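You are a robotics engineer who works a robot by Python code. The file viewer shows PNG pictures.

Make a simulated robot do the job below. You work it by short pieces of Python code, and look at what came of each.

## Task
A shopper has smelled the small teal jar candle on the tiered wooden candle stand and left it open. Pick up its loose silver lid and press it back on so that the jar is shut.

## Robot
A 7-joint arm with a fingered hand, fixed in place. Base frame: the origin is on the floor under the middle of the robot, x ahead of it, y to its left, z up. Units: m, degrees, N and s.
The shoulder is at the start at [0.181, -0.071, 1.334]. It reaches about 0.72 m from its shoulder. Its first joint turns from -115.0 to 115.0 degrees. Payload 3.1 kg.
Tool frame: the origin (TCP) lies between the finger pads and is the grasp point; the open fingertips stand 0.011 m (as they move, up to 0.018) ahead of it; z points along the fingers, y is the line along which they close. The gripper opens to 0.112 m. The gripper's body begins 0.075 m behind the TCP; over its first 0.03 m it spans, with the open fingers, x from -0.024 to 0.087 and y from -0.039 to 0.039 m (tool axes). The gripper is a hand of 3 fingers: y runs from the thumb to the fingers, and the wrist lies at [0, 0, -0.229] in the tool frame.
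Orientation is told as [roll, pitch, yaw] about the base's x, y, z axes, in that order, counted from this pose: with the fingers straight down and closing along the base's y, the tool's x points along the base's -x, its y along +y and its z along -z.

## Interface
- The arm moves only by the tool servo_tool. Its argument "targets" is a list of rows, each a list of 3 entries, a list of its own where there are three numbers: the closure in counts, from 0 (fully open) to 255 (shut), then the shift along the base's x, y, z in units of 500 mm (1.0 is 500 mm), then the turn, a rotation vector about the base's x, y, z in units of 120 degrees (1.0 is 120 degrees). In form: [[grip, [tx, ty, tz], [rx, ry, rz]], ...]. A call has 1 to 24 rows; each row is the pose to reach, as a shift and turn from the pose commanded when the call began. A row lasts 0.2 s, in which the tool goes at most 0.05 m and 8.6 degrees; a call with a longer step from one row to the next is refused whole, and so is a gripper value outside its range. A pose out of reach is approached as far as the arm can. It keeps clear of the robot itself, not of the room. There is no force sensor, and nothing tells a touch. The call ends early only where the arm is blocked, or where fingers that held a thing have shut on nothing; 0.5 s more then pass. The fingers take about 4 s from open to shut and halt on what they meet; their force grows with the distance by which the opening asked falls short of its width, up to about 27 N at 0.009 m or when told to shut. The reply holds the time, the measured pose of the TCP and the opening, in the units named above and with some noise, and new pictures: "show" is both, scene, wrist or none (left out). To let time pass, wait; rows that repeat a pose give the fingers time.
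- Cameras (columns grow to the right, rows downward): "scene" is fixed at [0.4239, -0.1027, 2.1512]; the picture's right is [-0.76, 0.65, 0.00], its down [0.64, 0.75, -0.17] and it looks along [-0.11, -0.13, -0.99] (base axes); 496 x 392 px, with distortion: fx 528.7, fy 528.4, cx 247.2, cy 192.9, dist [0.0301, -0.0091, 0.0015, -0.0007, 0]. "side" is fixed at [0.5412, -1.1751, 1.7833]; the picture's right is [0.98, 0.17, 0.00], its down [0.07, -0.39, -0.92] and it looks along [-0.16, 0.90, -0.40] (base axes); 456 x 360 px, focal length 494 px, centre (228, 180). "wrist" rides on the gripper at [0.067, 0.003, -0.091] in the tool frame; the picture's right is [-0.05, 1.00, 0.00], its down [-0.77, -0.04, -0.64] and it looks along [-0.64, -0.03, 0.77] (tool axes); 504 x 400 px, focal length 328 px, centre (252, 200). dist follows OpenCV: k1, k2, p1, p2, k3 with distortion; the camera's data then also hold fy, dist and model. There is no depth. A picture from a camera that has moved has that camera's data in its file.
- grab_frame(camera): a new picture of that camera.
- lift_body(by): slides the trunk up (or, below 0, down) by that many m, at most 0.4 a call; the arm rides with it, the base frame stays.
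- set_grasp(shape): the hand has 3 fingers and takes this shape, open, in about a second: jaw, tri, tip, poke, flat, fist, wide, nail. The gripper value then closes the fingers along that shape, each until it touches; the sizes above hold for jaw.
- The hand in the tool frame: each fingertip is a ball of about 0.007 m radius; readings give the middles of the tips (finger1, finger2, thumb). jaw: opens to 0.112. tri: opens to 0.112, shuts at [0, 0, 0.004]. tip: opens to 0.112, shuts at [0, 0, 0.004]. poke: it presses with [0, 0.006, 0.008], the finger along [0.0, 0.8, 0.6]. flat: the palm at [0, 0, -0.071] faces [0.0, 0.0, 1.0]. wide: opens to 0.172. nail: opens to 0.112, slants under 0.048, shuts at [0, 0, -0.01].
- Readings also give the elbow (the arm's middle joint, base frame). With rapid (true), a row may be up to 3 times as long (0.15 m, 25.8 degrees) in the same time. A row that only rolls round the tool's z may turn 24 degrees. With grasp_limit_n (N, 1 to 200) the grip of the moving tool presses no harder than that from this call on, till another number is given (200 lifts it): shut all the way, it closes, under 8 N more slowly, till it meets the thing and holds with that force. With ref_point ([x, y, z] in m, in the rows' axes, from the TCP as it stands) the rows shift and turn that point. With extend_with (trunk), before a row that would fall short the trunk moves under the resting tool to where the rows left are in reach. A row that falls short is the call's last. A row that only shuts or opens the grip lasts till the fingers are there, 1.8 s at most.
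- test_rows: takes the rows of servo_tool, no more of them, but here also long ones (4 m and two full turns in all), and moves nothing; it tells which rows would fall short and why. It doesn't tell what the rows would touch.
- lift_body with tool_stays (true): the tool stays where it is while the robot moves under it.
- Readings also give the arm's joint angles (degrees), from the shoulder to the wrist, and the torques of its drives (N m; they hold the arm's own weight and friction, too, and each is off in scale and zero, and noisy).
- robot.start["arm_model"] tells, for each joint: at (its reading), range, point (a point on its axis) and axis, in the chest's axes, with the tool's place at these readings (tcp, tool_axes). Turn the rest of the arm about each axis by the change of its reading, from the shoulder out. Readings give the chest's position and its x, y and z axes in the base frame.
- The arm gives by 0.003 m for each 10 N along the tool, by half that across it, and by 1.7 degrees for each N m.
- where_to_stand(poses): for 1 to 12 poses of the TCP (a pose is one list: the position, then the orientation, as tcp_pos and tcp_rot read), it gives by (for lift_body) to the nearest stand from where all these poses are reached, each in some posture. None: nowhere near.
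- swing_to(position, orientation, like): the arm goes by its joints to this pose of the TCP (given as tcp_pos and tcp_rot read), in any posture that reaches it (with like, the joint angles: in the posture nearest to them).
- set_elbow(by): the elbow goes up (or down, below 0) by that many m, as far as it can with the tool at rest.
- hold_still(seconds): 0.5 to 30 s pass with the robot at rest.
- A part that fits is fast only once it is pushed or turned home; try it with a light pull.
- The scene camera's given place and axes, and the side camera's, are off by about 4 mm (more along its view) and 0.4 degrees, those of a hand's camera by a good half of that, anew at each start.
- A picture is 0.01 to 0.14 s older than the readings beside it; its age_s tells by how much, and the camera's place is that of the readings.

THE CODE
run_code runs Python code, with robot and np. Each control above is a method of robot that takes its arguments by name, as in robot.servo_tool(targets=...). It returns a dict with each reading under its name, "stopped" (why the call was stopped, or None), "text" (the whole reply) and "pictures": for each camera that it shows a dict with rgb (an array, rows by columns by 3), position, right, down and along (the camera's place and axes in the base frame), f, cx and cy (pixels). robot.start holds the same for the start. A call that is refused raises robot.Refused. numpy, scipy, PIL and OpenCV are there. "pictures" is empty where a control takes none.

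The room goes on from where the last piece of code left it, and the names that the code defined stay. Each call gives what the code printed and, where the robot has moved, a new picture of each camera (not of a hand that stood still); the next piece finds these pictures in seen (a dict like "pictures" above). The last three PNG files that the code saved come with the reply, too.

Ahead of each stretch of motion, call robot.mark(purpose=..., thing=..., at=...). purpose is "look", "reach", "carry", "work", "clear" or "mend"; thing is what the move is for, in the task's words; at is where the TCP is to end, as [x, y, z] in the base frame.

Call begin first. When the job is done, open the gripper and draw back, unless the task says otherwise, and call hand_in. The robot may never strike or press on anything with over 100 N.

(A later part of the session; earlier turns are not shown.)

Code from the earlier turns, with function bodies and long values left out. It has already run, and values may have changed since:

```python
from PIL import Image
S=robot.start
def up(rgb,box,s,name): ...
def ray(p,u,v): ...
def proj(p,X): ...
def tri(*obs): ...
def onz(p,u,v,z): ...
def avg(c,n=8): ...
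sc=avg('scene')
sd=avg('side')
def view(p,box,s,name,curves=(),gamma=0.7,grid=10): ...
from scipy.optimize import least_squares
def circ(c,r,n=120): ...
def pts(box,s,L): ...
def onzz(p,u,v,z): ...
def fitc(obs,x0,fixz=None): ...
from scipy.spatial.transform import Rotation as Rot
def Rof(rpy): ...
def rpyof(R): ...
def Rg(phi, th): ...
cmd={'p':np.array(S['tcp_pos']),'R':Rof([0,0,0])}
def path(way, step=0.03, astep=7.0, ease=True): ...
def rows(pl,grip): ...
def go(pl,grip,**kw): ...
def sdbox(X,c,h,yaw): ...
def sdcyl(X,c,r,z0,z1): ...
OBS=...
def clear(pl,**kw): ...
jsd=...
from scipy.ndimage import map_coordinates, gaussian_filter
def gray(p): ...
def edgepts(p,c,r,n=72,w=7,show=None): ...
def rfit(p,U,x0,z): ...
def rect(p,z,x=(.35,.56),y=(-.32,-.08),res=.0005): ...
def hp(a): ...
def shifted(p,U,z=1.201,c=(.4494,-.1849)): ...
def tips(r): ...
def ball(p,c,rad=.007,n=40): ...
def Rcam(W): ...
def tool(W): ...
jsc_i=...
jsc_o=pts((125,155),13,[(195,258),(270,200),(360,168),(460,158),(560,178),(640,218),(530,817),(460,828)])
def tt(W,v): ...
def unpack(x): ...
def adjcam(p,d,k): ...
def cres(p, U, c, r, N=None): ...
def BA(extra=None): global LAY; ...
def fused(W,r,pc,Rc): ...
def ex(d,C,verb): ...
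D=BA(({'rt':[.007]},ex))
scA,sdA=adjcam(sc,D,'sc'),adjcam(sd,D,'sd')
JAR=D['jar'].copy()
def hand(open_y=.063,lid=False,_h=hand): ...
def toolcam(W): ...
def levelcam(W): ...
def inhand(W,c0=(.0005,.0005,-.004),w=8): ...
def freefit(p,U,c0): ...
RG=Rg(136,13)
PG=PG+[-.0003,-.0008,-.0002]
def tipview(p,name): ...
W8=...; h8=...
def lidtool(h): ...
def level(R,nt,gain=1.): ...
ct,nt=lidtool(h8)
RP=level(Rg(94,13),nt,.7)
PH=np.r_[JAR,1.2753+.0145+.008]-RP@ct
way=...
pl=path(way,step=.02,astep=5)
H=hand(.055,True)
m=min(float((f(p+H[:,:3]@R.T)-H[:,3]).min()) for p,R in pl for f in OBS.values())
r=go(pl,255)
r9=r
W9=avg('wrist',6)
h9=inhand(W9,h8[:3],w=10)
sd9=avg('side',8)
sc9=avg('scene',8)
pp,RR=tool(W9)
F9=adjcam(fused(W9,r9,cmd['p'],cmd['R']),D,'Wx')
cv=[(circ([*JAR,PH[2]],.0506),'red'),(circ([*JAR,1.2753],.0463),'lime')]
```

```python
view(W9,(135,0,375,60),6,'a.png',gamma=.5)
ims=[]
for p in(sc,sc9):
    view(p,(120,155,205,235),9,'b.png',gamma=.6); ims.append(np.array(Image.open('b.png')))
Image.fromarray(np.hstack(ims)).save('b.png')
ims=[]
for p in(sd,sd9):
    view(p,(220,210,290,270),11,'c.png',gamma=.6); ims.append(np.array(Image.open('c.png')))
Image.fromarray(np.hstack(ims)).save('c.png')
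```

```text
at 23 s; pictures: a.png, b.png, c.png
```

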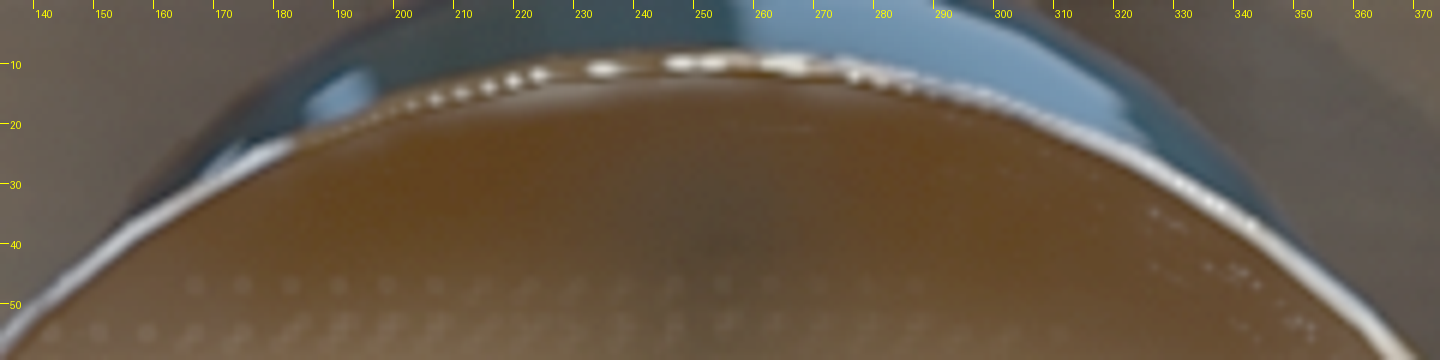

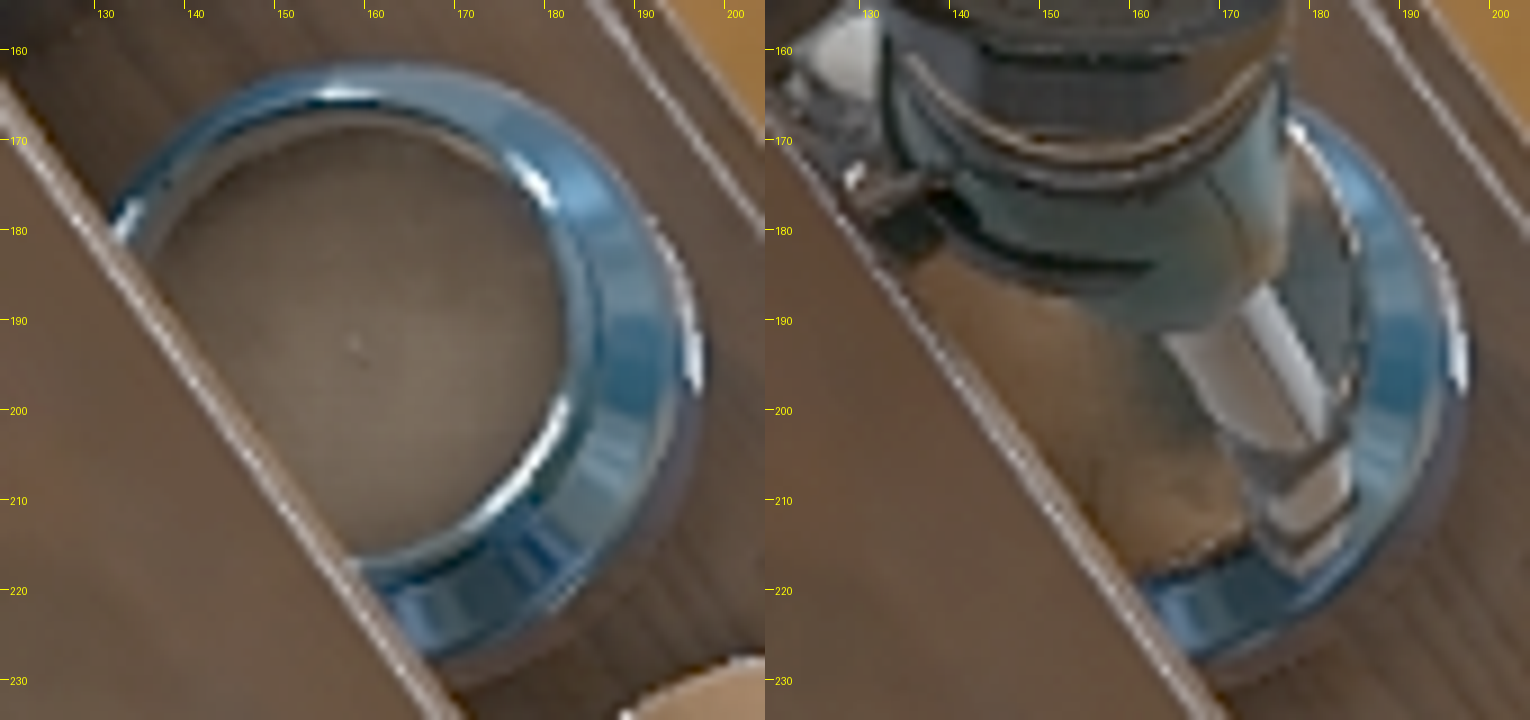

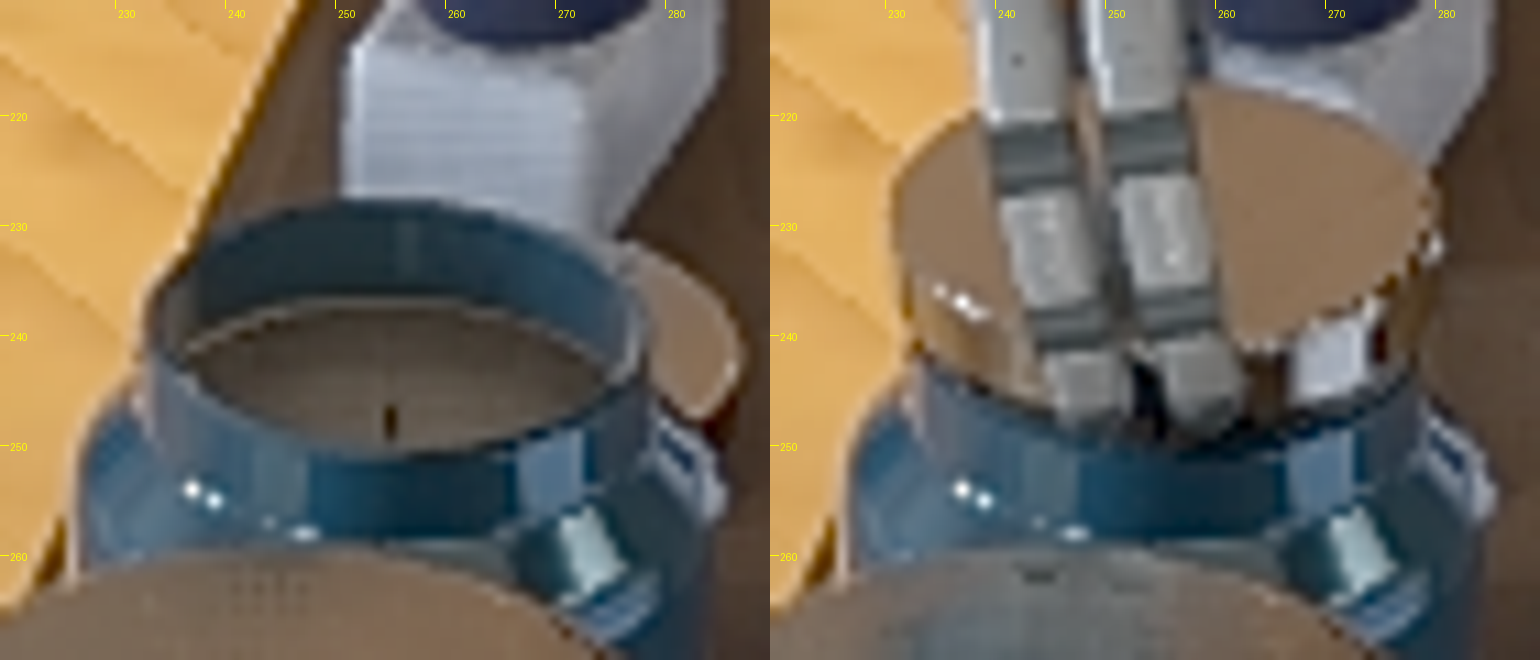

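```python
def fxy(p,U,z,r):
    s=least_squares(lambda x:cres(p,U,np.r_[x,z],r),JAR,x_scale=.001); return s.x.round(4),np.sqrt((s.fun**2).mean()).round(2)
ct,nt=lidtool(h9)
print('lid by hand',cmd['p']+RP@ct,tool(fused(W9,r9,cmd['p'],cmd['R']))[0]+RP@ct,np.degrees(RP@nt)[:2])
cr=pts((135,0),6,[(135,205),(170,160),(240,93),(320,40),(385,5),(1050,5),(1110,45),(1180,108),(1240,168),(1280,220)])
for z in(1.233,1.24): print('wrist jar',z,fxy(F9,cr,z,.0588),fxy(F9,cr,z,.06))
l9=pts((120,155),9,[(845-765,180),(857-765,165),(1298-765,118),(1325-765,158),(1345-765,200),(1361-765,245),(1365-765,310),(1352-765,385),(1240-765,537),(1200-765,558),(1150-765,573)])
print('scene lid',fxy(scA,l9,1.298,.0506),'jar',fxy(scA,jsc_i,1.2753,.041),fxy(scA,jsc_o,1.2753,.0455),onz(scA,*pts((125,155),13,(447,494)),1.2593),onz(scA,*pts((125,155),13,(463,527)),1.25))
sh=pts((120,155),9,[(105,220),(160,148),(240,92),(330,66),(420,62),(500,85),(570,128)]); print('scene shoulder',fxy(scA,sh,1.238,.0588))
s9=pts((220,210),11,[(890-770,215),(905-770,160),(940-770,125),(975-770,105),(1200-770,84),(1280-770,92),(1360-770,120),(1420-770,165),(1443-770,225)])
print('side lid',fxy(sdA,s9,1.298,.0506),'jar',fxy(sdA,jsd,1.2753,.0463))
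```

```text
lid by hand [ 0.44113846 -0.31322184  1.29802294] [ 0.44071005 -0.3135855   1.29808873] [ 0.07397963 -0.23327826]
wrist jar 1.233 (array([ 0.4453, -0.3134]), np.float64(0.61)) (array([ 0.4439, -0.3134]), np.float64(0.65))
wrist jar 1.24 (array([ 0.4439, -0.3135]), np.float64(0.84)) (array([ 0.4425, -0.3135]), np.float64(1.06))
scene lid (array([ 0.4392, -0.315 ]), np.float64(0.37)) jar (array([ 0.44  , -0.3128]), np.float64(0.24)) (array([ 0.4414, -0.3132]), np.float64(0.39)) [ 0.4402 -0.3157  1.2593] [ 0.4416 -0.3131  1.25  ]
scene shoulder (array([ 0.4395, -0.3176]), np.float64(0.15))
side lid (array([ 0.4404, -0.3107]), np.float64(0.27)) jar (array([ 0.4415, -0.3129]), np.float64(0.1))
at 23 s; pictures: none, as the robot has not moved
```

```python
PS=PH+[.0011,.0003,0]
def at(z): return (np.r_[PS[:2],z],RP)
def state(r,name='b.png'):
    W=avg('wrist',3); h=inhand(W,h9[:3],w=12); pp,RR=tool(W); print('cam tcp',pp.round(4),rpyof(RR).round(2),'dtau',(np.array(r['joint torques'])-r9['joint torques']).round(2))
    s=avg('side',6); view(adjcam(s,D,'sd'),(215,200,305,280),11,name,[(circ([*JAR,1.2765],.0506),'red'),(circ([*JAR,1.258],.0463),'lime')],gamma=.6)
    return W,h,s
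r=go([at(1.2945),at(1.2905),at(1.2865),at(1.283),at(1.280)],255); r10=r
W10,h10,sd10=state(r)
```

```text
time: 24.6
tcp_pos: [0.4428, -0.3152, 1.281]
tcp_rot: [0.3, 13.3, -175.9]
width: 0.093
shape: jaw
fingertips: [[0.0104, 0.0531, 0.0045], [-0.0096, 0.0531, 0.0033], [0.0001, -0.0574, 0.0034]]
joint angles: [61.1, -24.6, 17.8, 97.0, 10.2, 55.2, 44.1]
joint torques: [0.38, 0.38, -9.01, -4.31, 0.13, -0.17, -0.07]
elbow: [0.2135, -0.1827, 1.5671]
joints allow a turn about the tool's z of: [140.0, -230.0]
trunk travel left (down, up): [-0.931, 0.059]
chest position: [0.0005, -0.0009, 1.3542]
chest axes: [[1.0, 0.0, -0.0008], [0.0, 1.0, 0.0009], [0.0008, -0.0009, 1.0]]
cmd [ 0.4425 -0.3141  1.28  ] [   0.4   13.2 -175.9] stopped None
in hand [-0.001   0.0006  0.0003] tilt [ 0.62 -0.35] n 91 med 0.19
cam tcp [ 0.4414 -0.3142  1.2791] [   0.43   13.28 -175.71] dtau [ 0.34 -0.4  -0.22  0.62  0.04 -0.11  0.01]
at 25 s; pictures: scene, wrist, side, b.png
```

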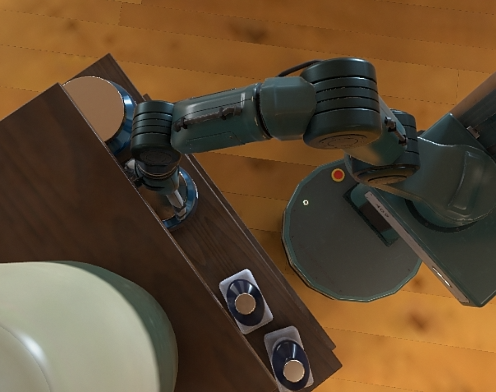

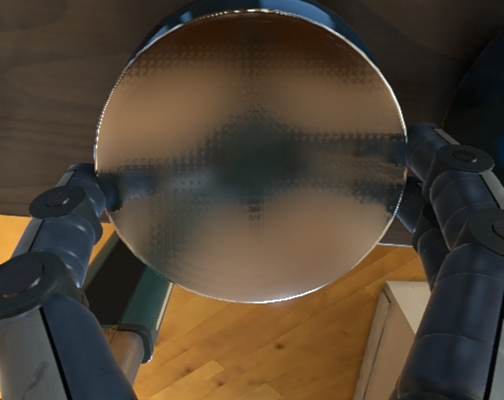

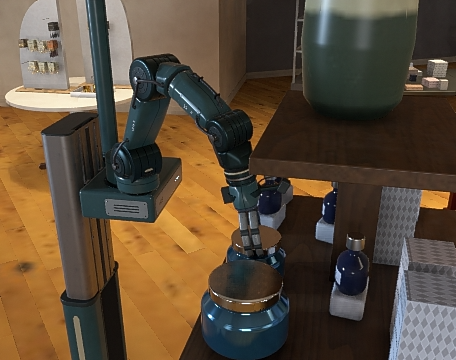

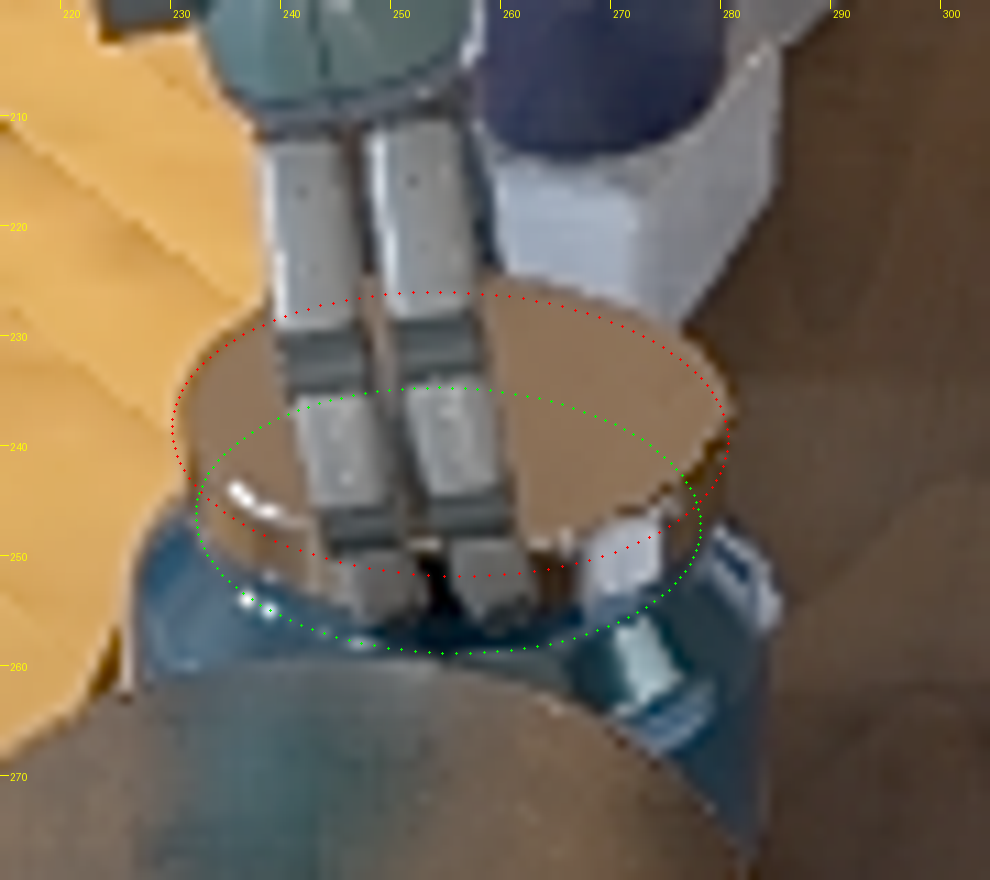

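```python
robot.mark(purpose='work',thing='silver lid',at=[*PS[:2].round(4).tolist(),1.27])
r=go([at(1.279),at(1.277),at(1.275),at(1.273),at(1.271),at(1.2695)],255,grasp_limit_n=24); r11=r
W11,h11,sd11=state(r)
```

```text
time: 25.9
tcp_pos: [0.4408, -0.3148, 1.2766]
tcp_rot: [0.7, 13.5, -175.7]
width: 0.0897
shape: jaw
fingertips: [[0.0104, 0.0531, 0.0045], [-0.0096, 0.0531, 0.0033], [0.0001, -0.0554, 0.0033]]
joint angles: [61.2, -24.6, 18.1, 97.9, 10.3, 53.5, 43.9]
joint torques: [0.35, 0.48, -1.89, 0.84, -0.28, 0.39, -0.05]
elbow: [0.2093, -0.1874, 1.5667]
joints allow a turn about the tool's z of: [140.0, -230.0]
trunk travel left (down, up): [-0.931, 0.059]
chest position: [0.0005, -0.0, 1.3539]
chest axes: [[1.0, 0.0, 0.0002], [0.0, 1.0, -0.0001], [-0.0002, 0.0001, 1.0]]
cmd [ 0.4425 -0.3141  1.2695] [   0.4   13.2 -175.9] stopped None
in hand [-0.0008  0.0001  0.0012] tilt [1.07 0.25] n 91 med 0.23
cam tcp [ 0.4429 -0.3139  1.275 ] [   0.81   13.66 -175.67] dtau [ 0.31 -0.3   6.9   5.77 -0.37  0.45  0.03]
at 26 s; pictures: scene, wrist, side, b.png
```

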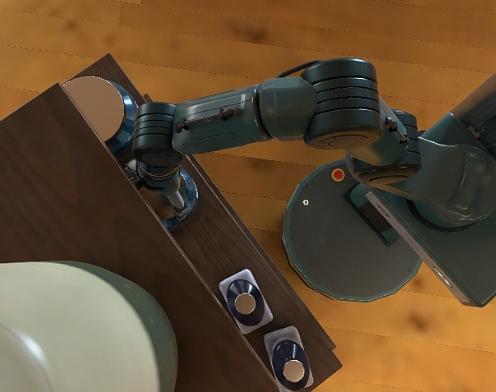

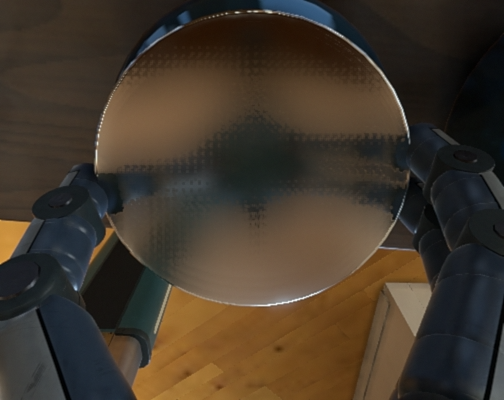

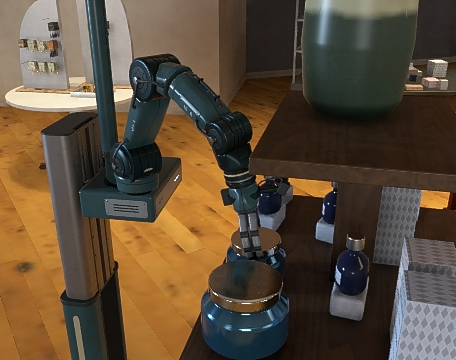

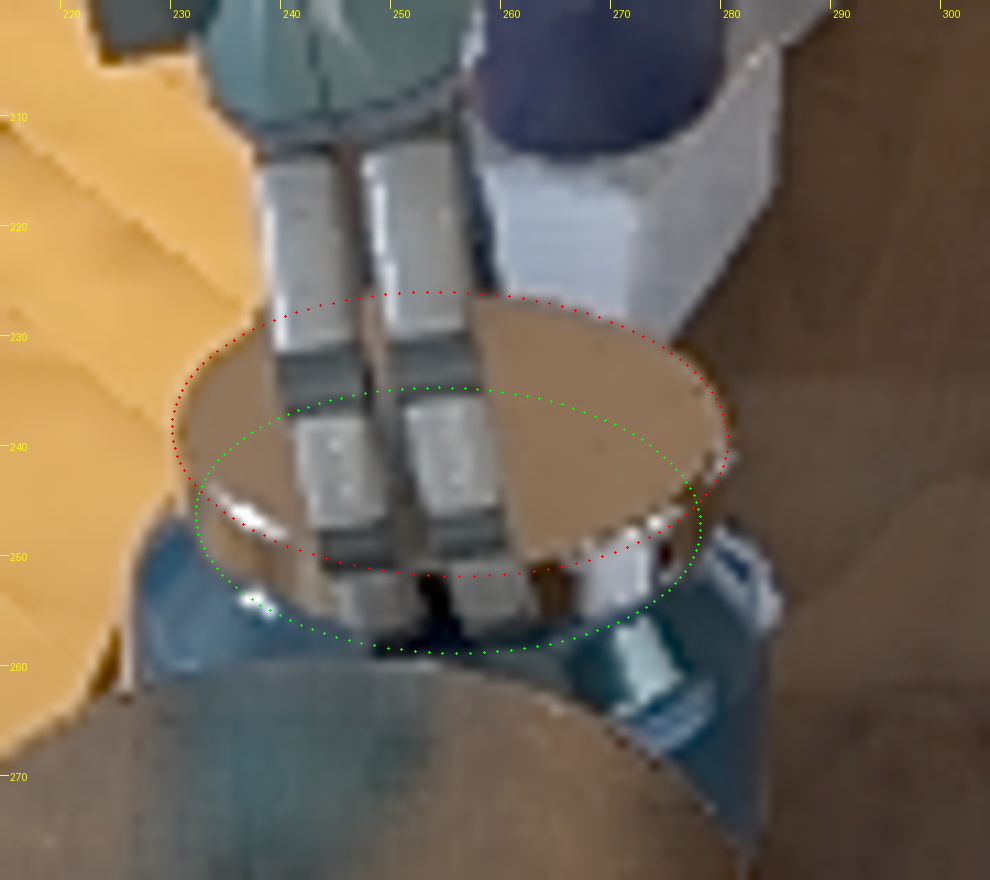

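```python
r=go([at(1.2675),at(1.266)],255); r12=r
W12,h12,sd12=state(r)
def shiftof(a,b,box):
    A=gray(a).astype(np.float32);B=gray(b).astype(np.float32)
    ys,xs=np.mgrid[box[1]:box[3],box[0]:box[2]]
    A=gaussian_filter(A,.7);B=gaussian_filter(B,.7)
    s=least_squares(lambda x:(map_coordinates(B,[ys+x[1],xs+x[0]],order=3,output=float)*x[2]+x[3]-A[ys,xs]).ravel(),[0.01,0.01,1,0.01]); return s.x[:2].round(2)
LB=(262,222,283,238); JB=(222,248,232,262); JB2=(268,256,282,268)
for n,a,b in(('10-11',sd10,sd11),('11-12',sd11,sd12)): print(n,'lid',shiftof(a,b,LB),'jar',shiftof(a,b,JB),shiftof(a,b,JB2))
```

```text
time: 26.7
tcp_pos: [0.4417, -0.3147, 1.2747]
tcp_rot: [0.9, 13.8, -175.6]
width: 0.0895
shape: jaw
fingertips: [[0.0104, 0.0531, 0.0045], [-0.0096, 0.0531, 0.0033], [0.0001, -0.0554, 0.0033]]
joint angles: [61.1, -24.6, 18.3, 98.0, 10.4, 53.2, 43.8]
joint torques: [0.34, 0.77, 0.57, 2.68, -0.54, 0.71, 0.01]
elbow: [0.2141, -0.1838, 1.5674]
joints allow a turn about the tool's z of: [140.0, -230.0]
trunk travel left (down, up): [-0.931, 0.059]
chest position: [-0.0011, 0.0008, 1.3527]
chest axes: [[1.0, 0.0, 0.0007], [0.0, 1.0, -0.0006], [-0.0007, 0.0006, 1.0]]
cmd [ 0.4425 -0.3141  1.266 ] [   0.4   13.2 -175.9] stopped None
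in hand [-0.0006  0.      0.0019] tilt [1.38 0.41] n 91 med 0.23
cam tcp [ 0.4426 -0.3135  1.2736] [   0.95   13.75 -175.68] dtau [ 0.3  -0.01  9.36  7.61 -0.63  0.77  0.09]
10-11 lid [-0.76  1.36] jar [ 0.01 -0.01] [-0. -0.]
11-12 lid [-0. -0.] jar [-0.   -0.01] [-0. -0.]
at 27 s; pictures: scene, wrist, side, b.png
```

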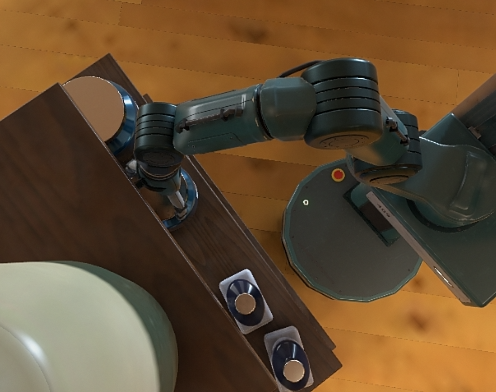

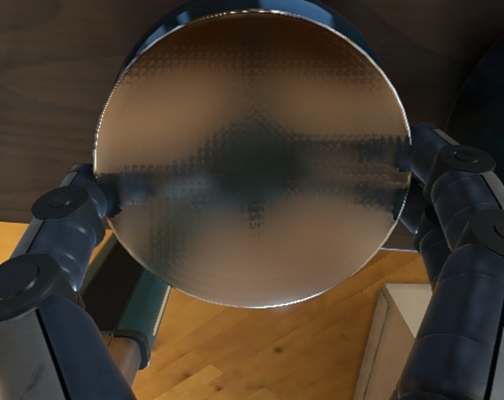

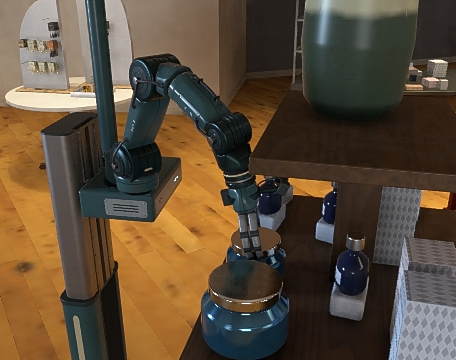

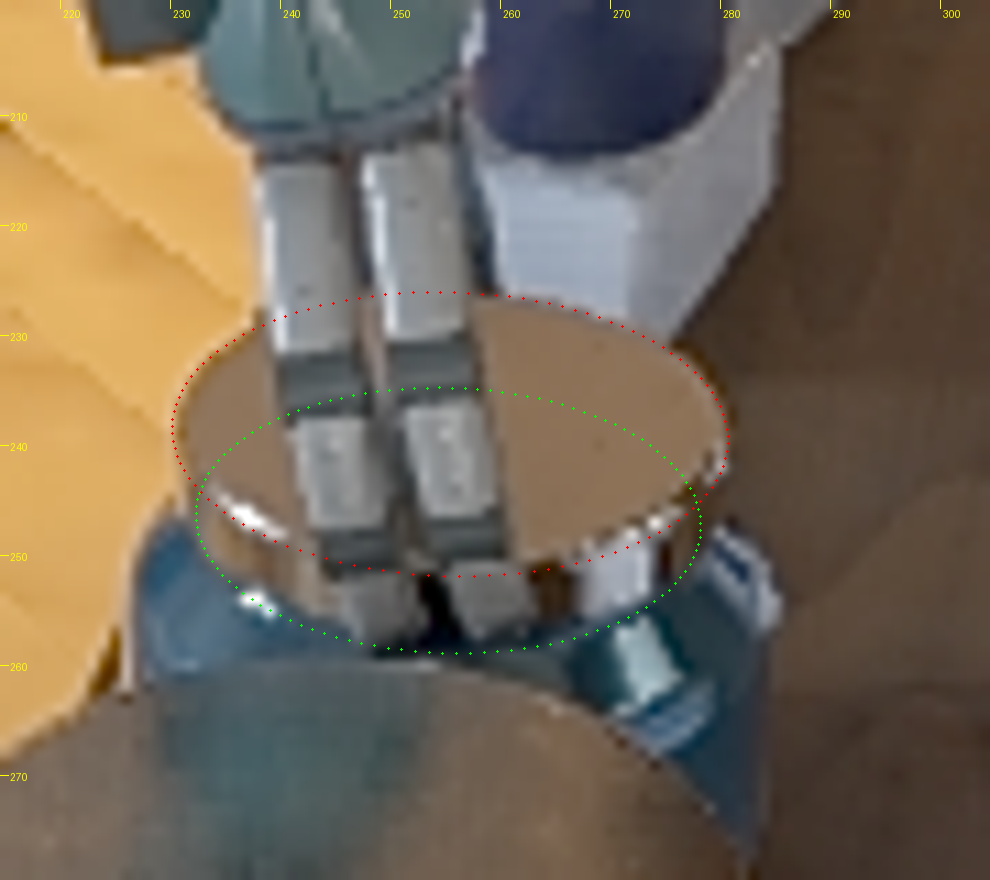

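```python
robot.mark(purpose='work',thing='silver lid',at=[*PS[:2].round(4).tolist(),1.2775])
r=go([at(1.270),at(1.274),at(1.276),at(1.2775)],255); r13=r
W13,h13,sd13=state(r)
print('lid',shiftof(sd12,sd13,LB),'jar',shiftof(sd12,sd13,JB),shiftof(sd12,sd13,JB2))
```

```text
time: 27.8
tcp_pos: [0.4432, -0.3149, 1.2777]
tcp_rot: [0.5, 13.2, -175.8]
width: 0.0894
shape: jaw
fingertips: [[0.0104, 0.053, 0.0052], [-0.0099, 0.0522, 0.0031], [0.0001, -0.0554, 0.0033]]
joint angles: [63.4, -27.9, 18.6, 96.4, 9.8, 54.8, 45.4]
joint torques: [0.12, 0.78, -11.5, -7.0, 0.37, -0.38, -0.09]
elbow: [0.207, -0.187, 1.5652]
joints allow a turn about the tool's z of: [140.0, -230.0]
trunk travel left (down, up): [-0.931, 0.059]
chest position: [0.0009, -0.0021, 1.3536]
chest axes: [[1.0, 0.0, -0.001], [0.0, 1.0, 0.0012], [0.001, -0.0012, 1.0]]
cmd [ 0.4425 -0.3141  1.2775] [   0.4   13.2 -175.9] stopped None
in hand [-0.0011  0.0001  0.0005] tilt [ 0.62 -0.51] n 90 med 0.2
cam tcp [ 0.4436 -0.3152  1.2763] [   0.49   13.25 -175.72] dtau [ 0.08  0.   -2.71 -2.07  0.28 -0.32 -0.01]
lid [ 0.08 -0.12] jar [0. 0.] [-0.09  0.06]
at 28 s; pictures: scene, wrist, side, b.png
```

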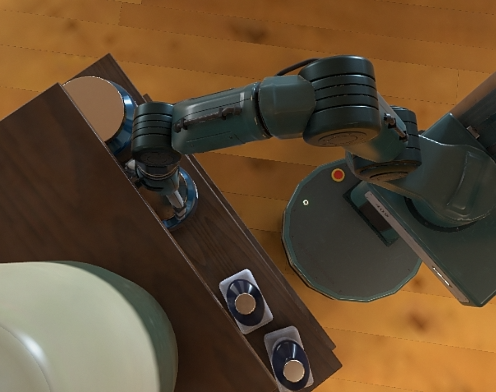

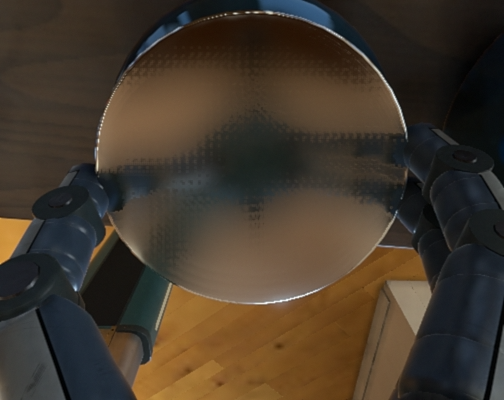

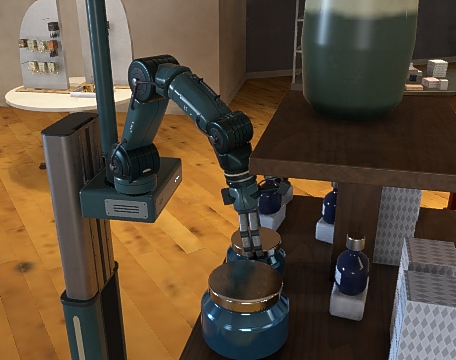

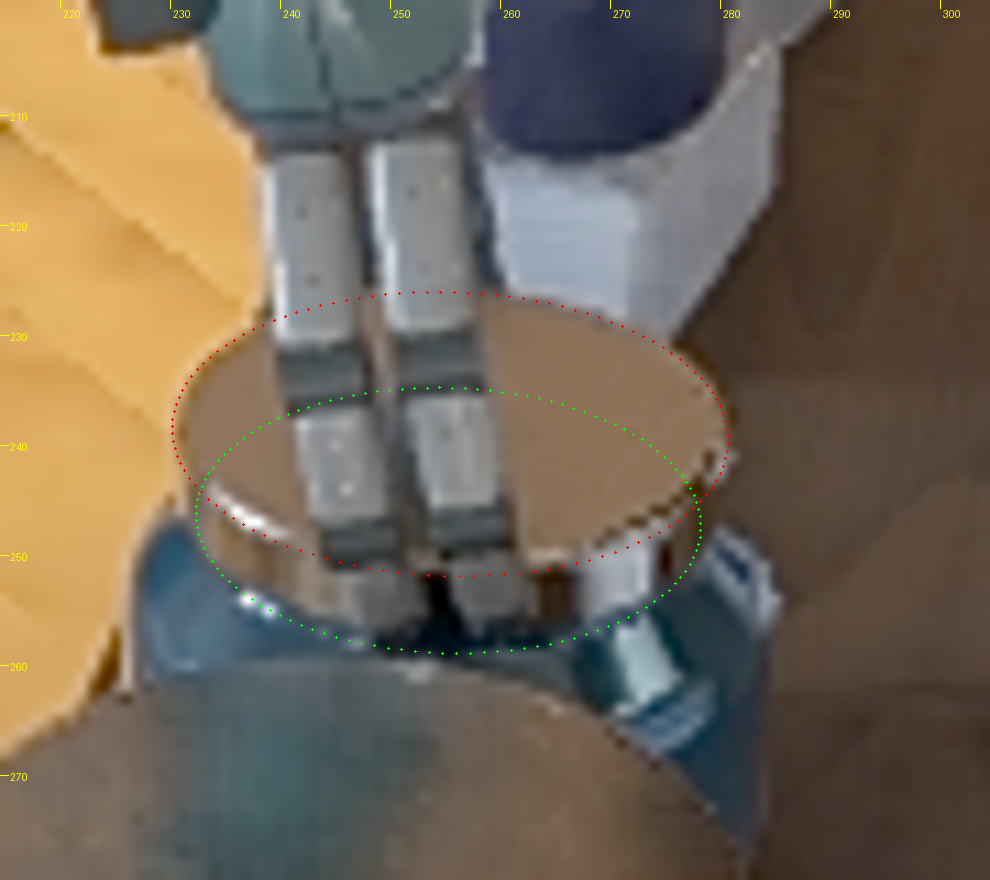

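```python
sd13=avg('side',12); sc13=avg('scene',10)
for n,b in {'lidL':(227,228,238,243),'lidTop':(262,223,272,231),'lidR':(275,231,284,243),'jarL':(222,246,230,260),'jarR':(280,246,289,262)}.items(): print(n,shiftof(sd11,sd12,b),shiftof(sd12,sd13,b))
print('scene jar',shiftof(sc9,sc13,(188,172,202,215)),shiftof(sc9,sc13,(166,222,190,234)))
B=(slice(205,285),slice(212,298))
d1=np.clip(128+5*(sd12['rgb'].astype(int)-sd11['rgb'])[B],0,255); d2=np.clip(128+5*(sd13['rgb'].astype(int)-sd12['rgb'])[B],0,255)
a=np.hstack([d1,d2]).astype(np.uint8); up(a,(0,0,a.shape[1],a.shape[0]),8,'a.png')
a=np.clip(128+5*(sc13['rgb'].astype(int)-sc9['rgb'])[150:245,120:215],0,255).astype(np.uint8); up(a,(0,0,95,95),7,'b.png')
```

```text
lidL [-0.02  0.01] [ 0.03 -0.03]
lidTop [-0.  0.] [ 0.07 -0.16]
lidR [-0.13 -0.13] [ 0.12 -0.03]
jarL [-0.  0.] [0.01 0.01]
jarR [0.02 0.01] [-0.1  -0.13]
scene jar [-0.05 -0.05] [-0.02 -0.05]
at 28 s; pictures: a.png, b.png
```

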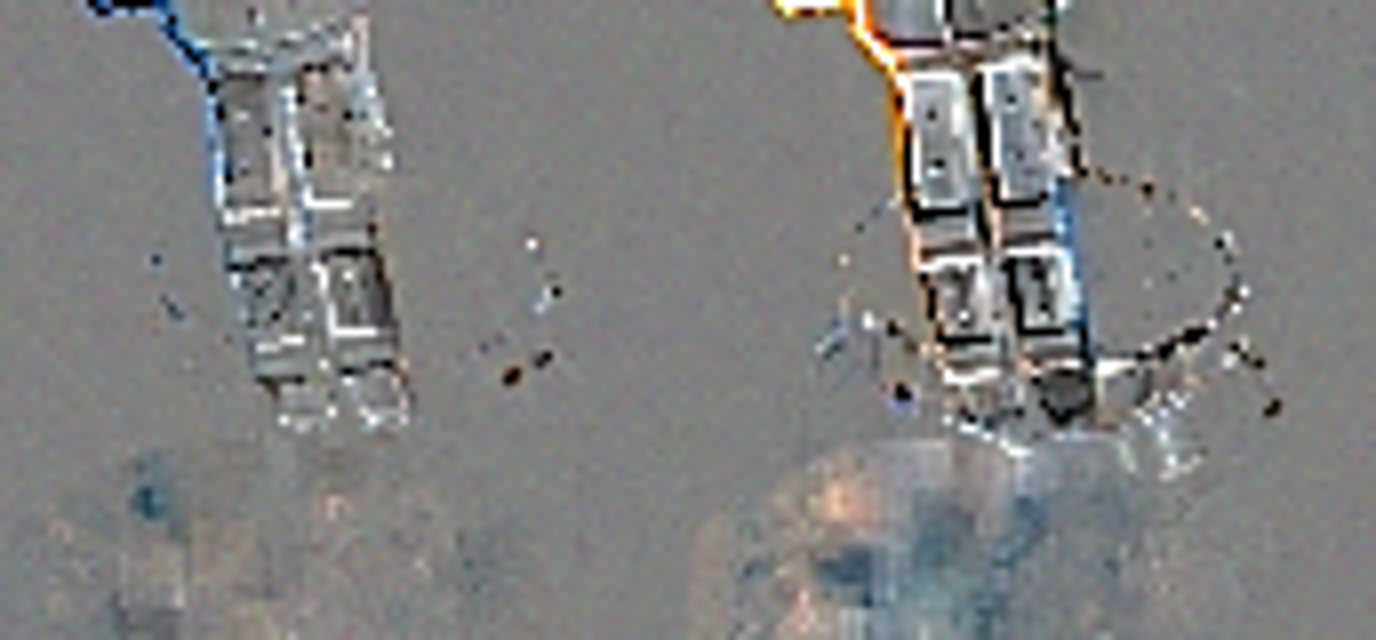

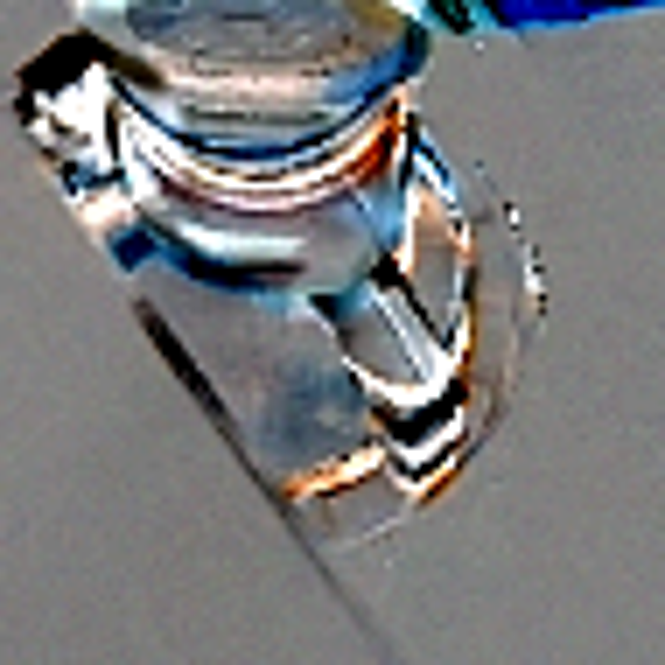

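```python
M=S['arm_model']
def fk(q):
    R=np.eye(3);t=np.zeros(3);A=[];Pp=[]
    for i in range(7):
        a=R@M['axis'][i];p=R@M['point'][i]+t;A.append(a);Pp.append(p)
        Q=Rot.from_rotvec(a*np.radians(q[i]-M['at'][i])).as_matrix();R=Q@R;t=Q@(t-p)+p
    return np.array(A),np.array(Pp),R@M['tcp']+t
for n,rr in(('press',r11),('press2',r12),('pull',r13)):
    A,Pp,T=fk(rr['joint angles']);J=np.cross(A,T-Pp);w=1/np.array([.3,.3,.4,.35,.07,.08,.05])
    for base in(r9,r10):
        dt=np.array(rr['joint torques'])-base['joint torques']
        print(n,np.linalg.lstsq(J*w[:,None],dt*w,rcond=None)[0].round(1))
```

```text
press [  1.5  -0.3 -20.3]
press [  1.1  -0.2 -19.8]
press2 [  1.2  -0.4 -27. ]
press2 [  0.8  -0.2 -26.5]
pull [0.2 0.  7.6]
pull [-0.2  0.2  8.1]
at 28 s; pictures: none, as the robot has not moved
```

```python
END=np.array([.33,-.30,1.35])
robot.mark(purpose='clear',thing='silver lid',at=END.tolist())
r=go([at(1.275),at(1.275),at(1.275)],[255,255,0])
assert r['width']>.106
OBS['jar']=lambda X:np.minimum(sdcyl(X,JAR,.058,1.18,1.248),sdcyl(X,JAR,.051,1.25,1.279))
pl=path([([.438,PS[1],1.298],RP),([.40,-.311,1.322],RP),(END,RP)],step=.03); clear(pl)
H=hand(); m=min(float((f(p+H[:,:3]@R.T)-H[:,3]).min()) for p,R in pl for f in OBS.values()); assert m>.002,m
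r=go(pl,0)
sdE=avg('side',8); scE=avg('scene',8)
view(adjcam(sdE,D,'sd'),(195,195,305,305),9,'a.png',gamma=.6)
a=np.hstack([sc['rgb'][50:392,40:350],scE['rgb'][50:392,40:350]]); up(a,(0,0,a.shape[1],a.shape[0]),2,'b.png')
print('lid',shiftof(sd12,sdE,LB),'jar',shiftof(sd,sdE,(222,250,230,260)))
```

```text
time: 29.3
tcp_pos: [0.4415, -0.3142, 1.2761]
tcp_rot: [0.3, 13.3, -175.8]
width: 0.1108
shape: jaw
fingertips: [[0.0097, 0.062, 0.0046], [-0.0101, 0.0632, 0.0038], [0.0005, -0.0638, 0.0036]]
joint angles: [63.5, -27.9, 18.7, 96.6, 10.1, 54.6, 45.0]
joint torques: [0.16, 0.43, -8.96, -4.66, 0.09, -0.08, -0.04]
elbow: [0.2118, -0.1859, 1.5685]
joints allow a turn about the tool's z of: [140.0, -230.0]
trunk travel left (down, up): [-0.931, 0.059]
chest position: [0.0006, -0.0018, 1.3538]
chest axes: [[1.0, 0.0, -0.0008], [0.0, 1.0, 0.0009], [0.0008, -0.0009, 1.0]]
cmd [ 0.4425 -0.3141  1.275 ] [   0.4   13.2 -175.9] stopped None
[ 0.44  -0.314  1.29 ] [   0.   13. -176.] {'tier': 0.021, 'jar': 0.005, 'big': 0.023}
[ 0.425 -0.313  1.31 ] [   0.   13. -176.] {'tier': 0.028, 'jar': 0.022, 'big': 0.027}
[ 0.397 -0.311  1.324] [   0.   13. -176.] {'tier': 0.019, 'jar': 0.038, 'big': 0.036}
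[ 0.371 -0.307  1.336] [   0.   13. -176.] {'tier': 0.022}
[ 0.344 -0.303  1.346] [   0.   13. -176.] {}
[ 0.33 -0.3   1.35] [   0.   13. -176.] {}
time: 31.3
tcp_pos: [0.3284, -0.3002, 1.351]
tcp_rot: [0.3, 13.4, -175.8]
width: 0.1115
shape: jaw
fingertips: [[0.0103, 0.063, 0.0035], [-0.0101, 0.0632, 0.0038], [0.0002, -0.0641, 0.0035]]
joint angles: [72.3, -28.1, -5.1, 107.8, 10.5, 68.4, 38.5]
joint torques: [-0.03, 0.52, -4.81, -4.91, 0.09, -0.06, -0.01]
elbow: [0.1112, -0.1417, 1.5905]
joints allow a turn about the tool's z of: [150.0, -220.0]
trunk travel left (down, up): [-0.931, 0.059]
chest position: [-0.0001, -0.0012, 1.3545]
chest axes: [[1.0, 0.0, -0.0001], [0.0, 1.0, 0.0008], [0.0001, -0.0008, 1.0]]
cmd [ 0.33 -0.3   1.35] [   0.4   13.2 -175.9] stopped None
lid [ 0.   -0.07] jar [-0.05  0.03]
at 31 s; pictures: scene, wrist, side, a.png, b.png
```

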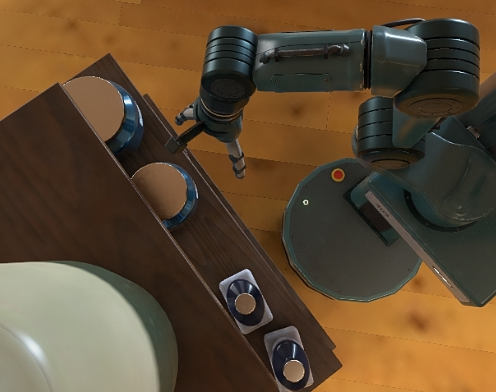

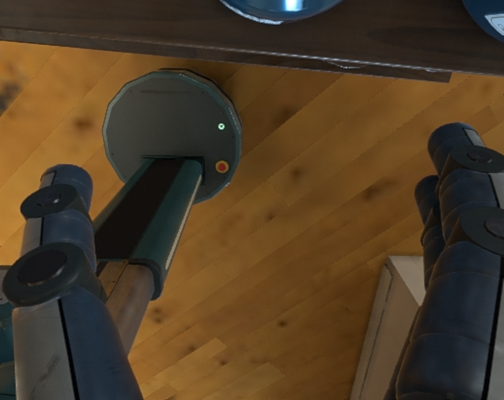

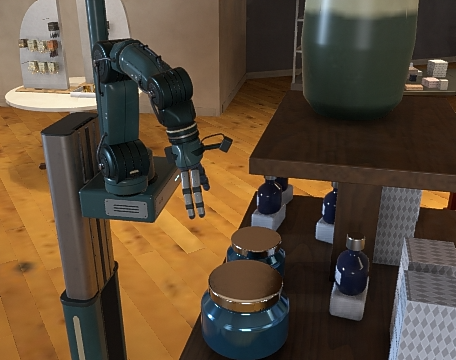

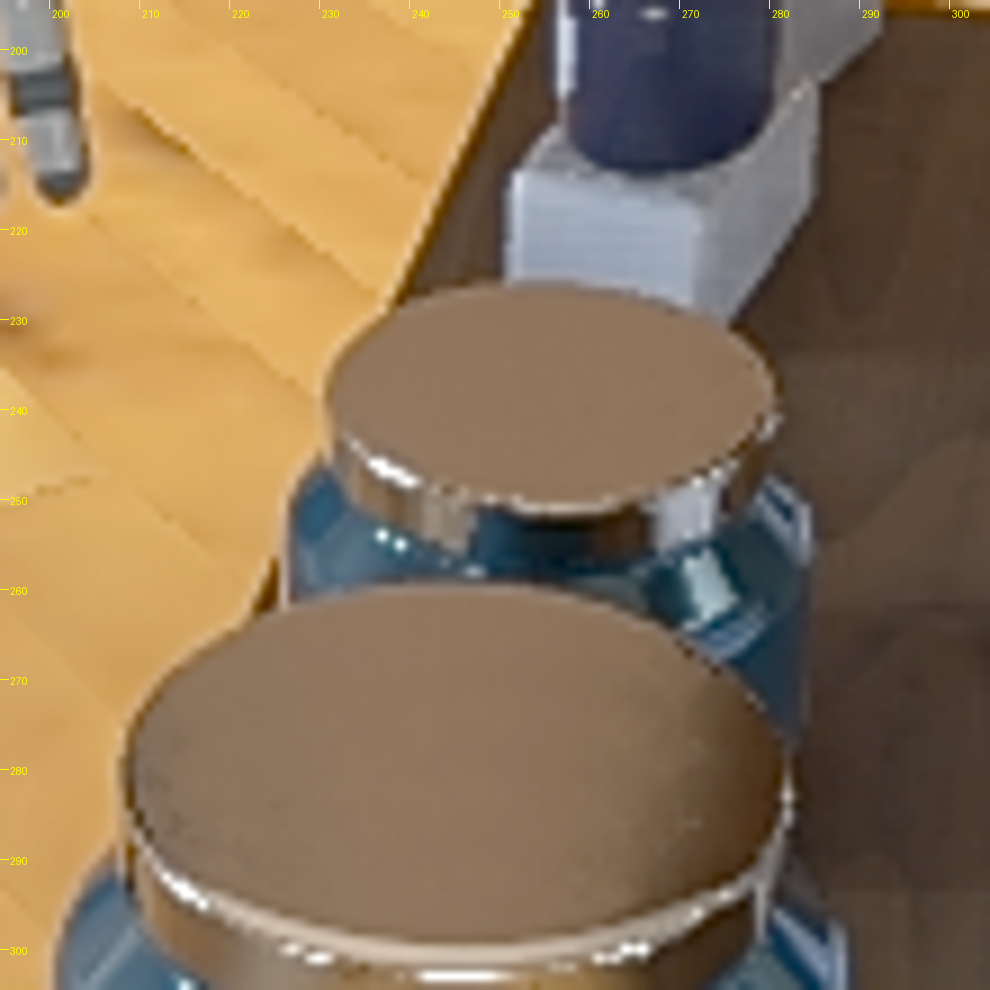

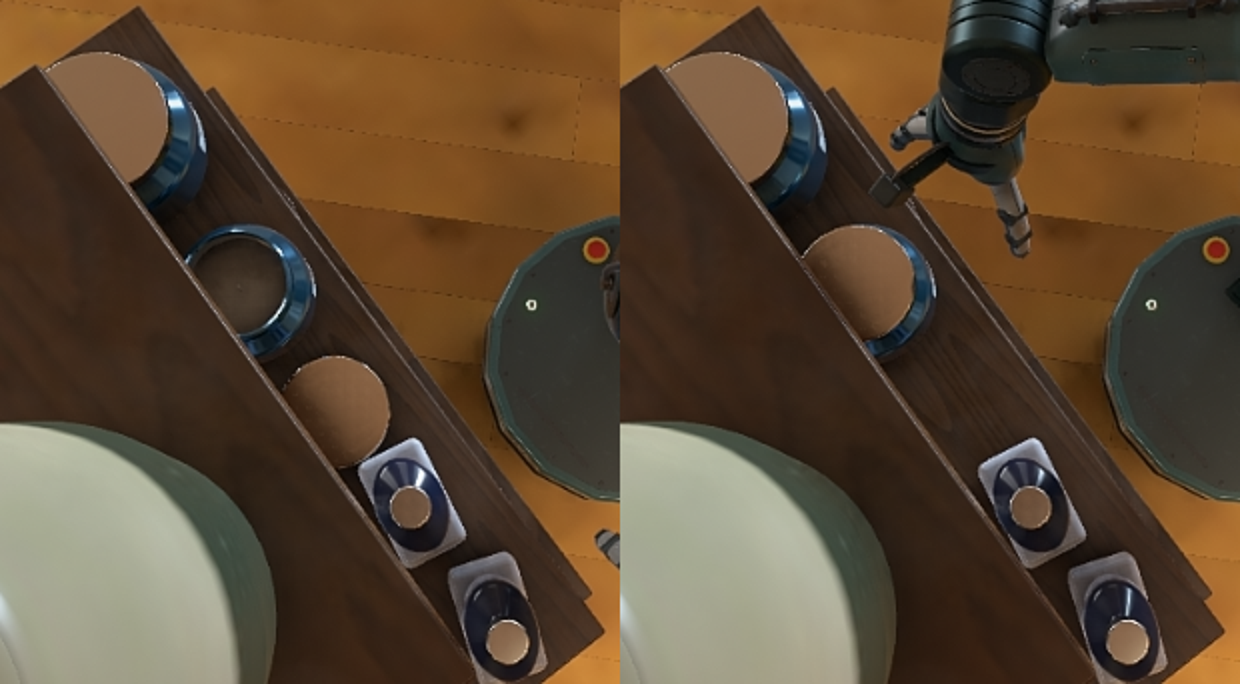

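Request:
hand_in()

```text
Handed in.
```

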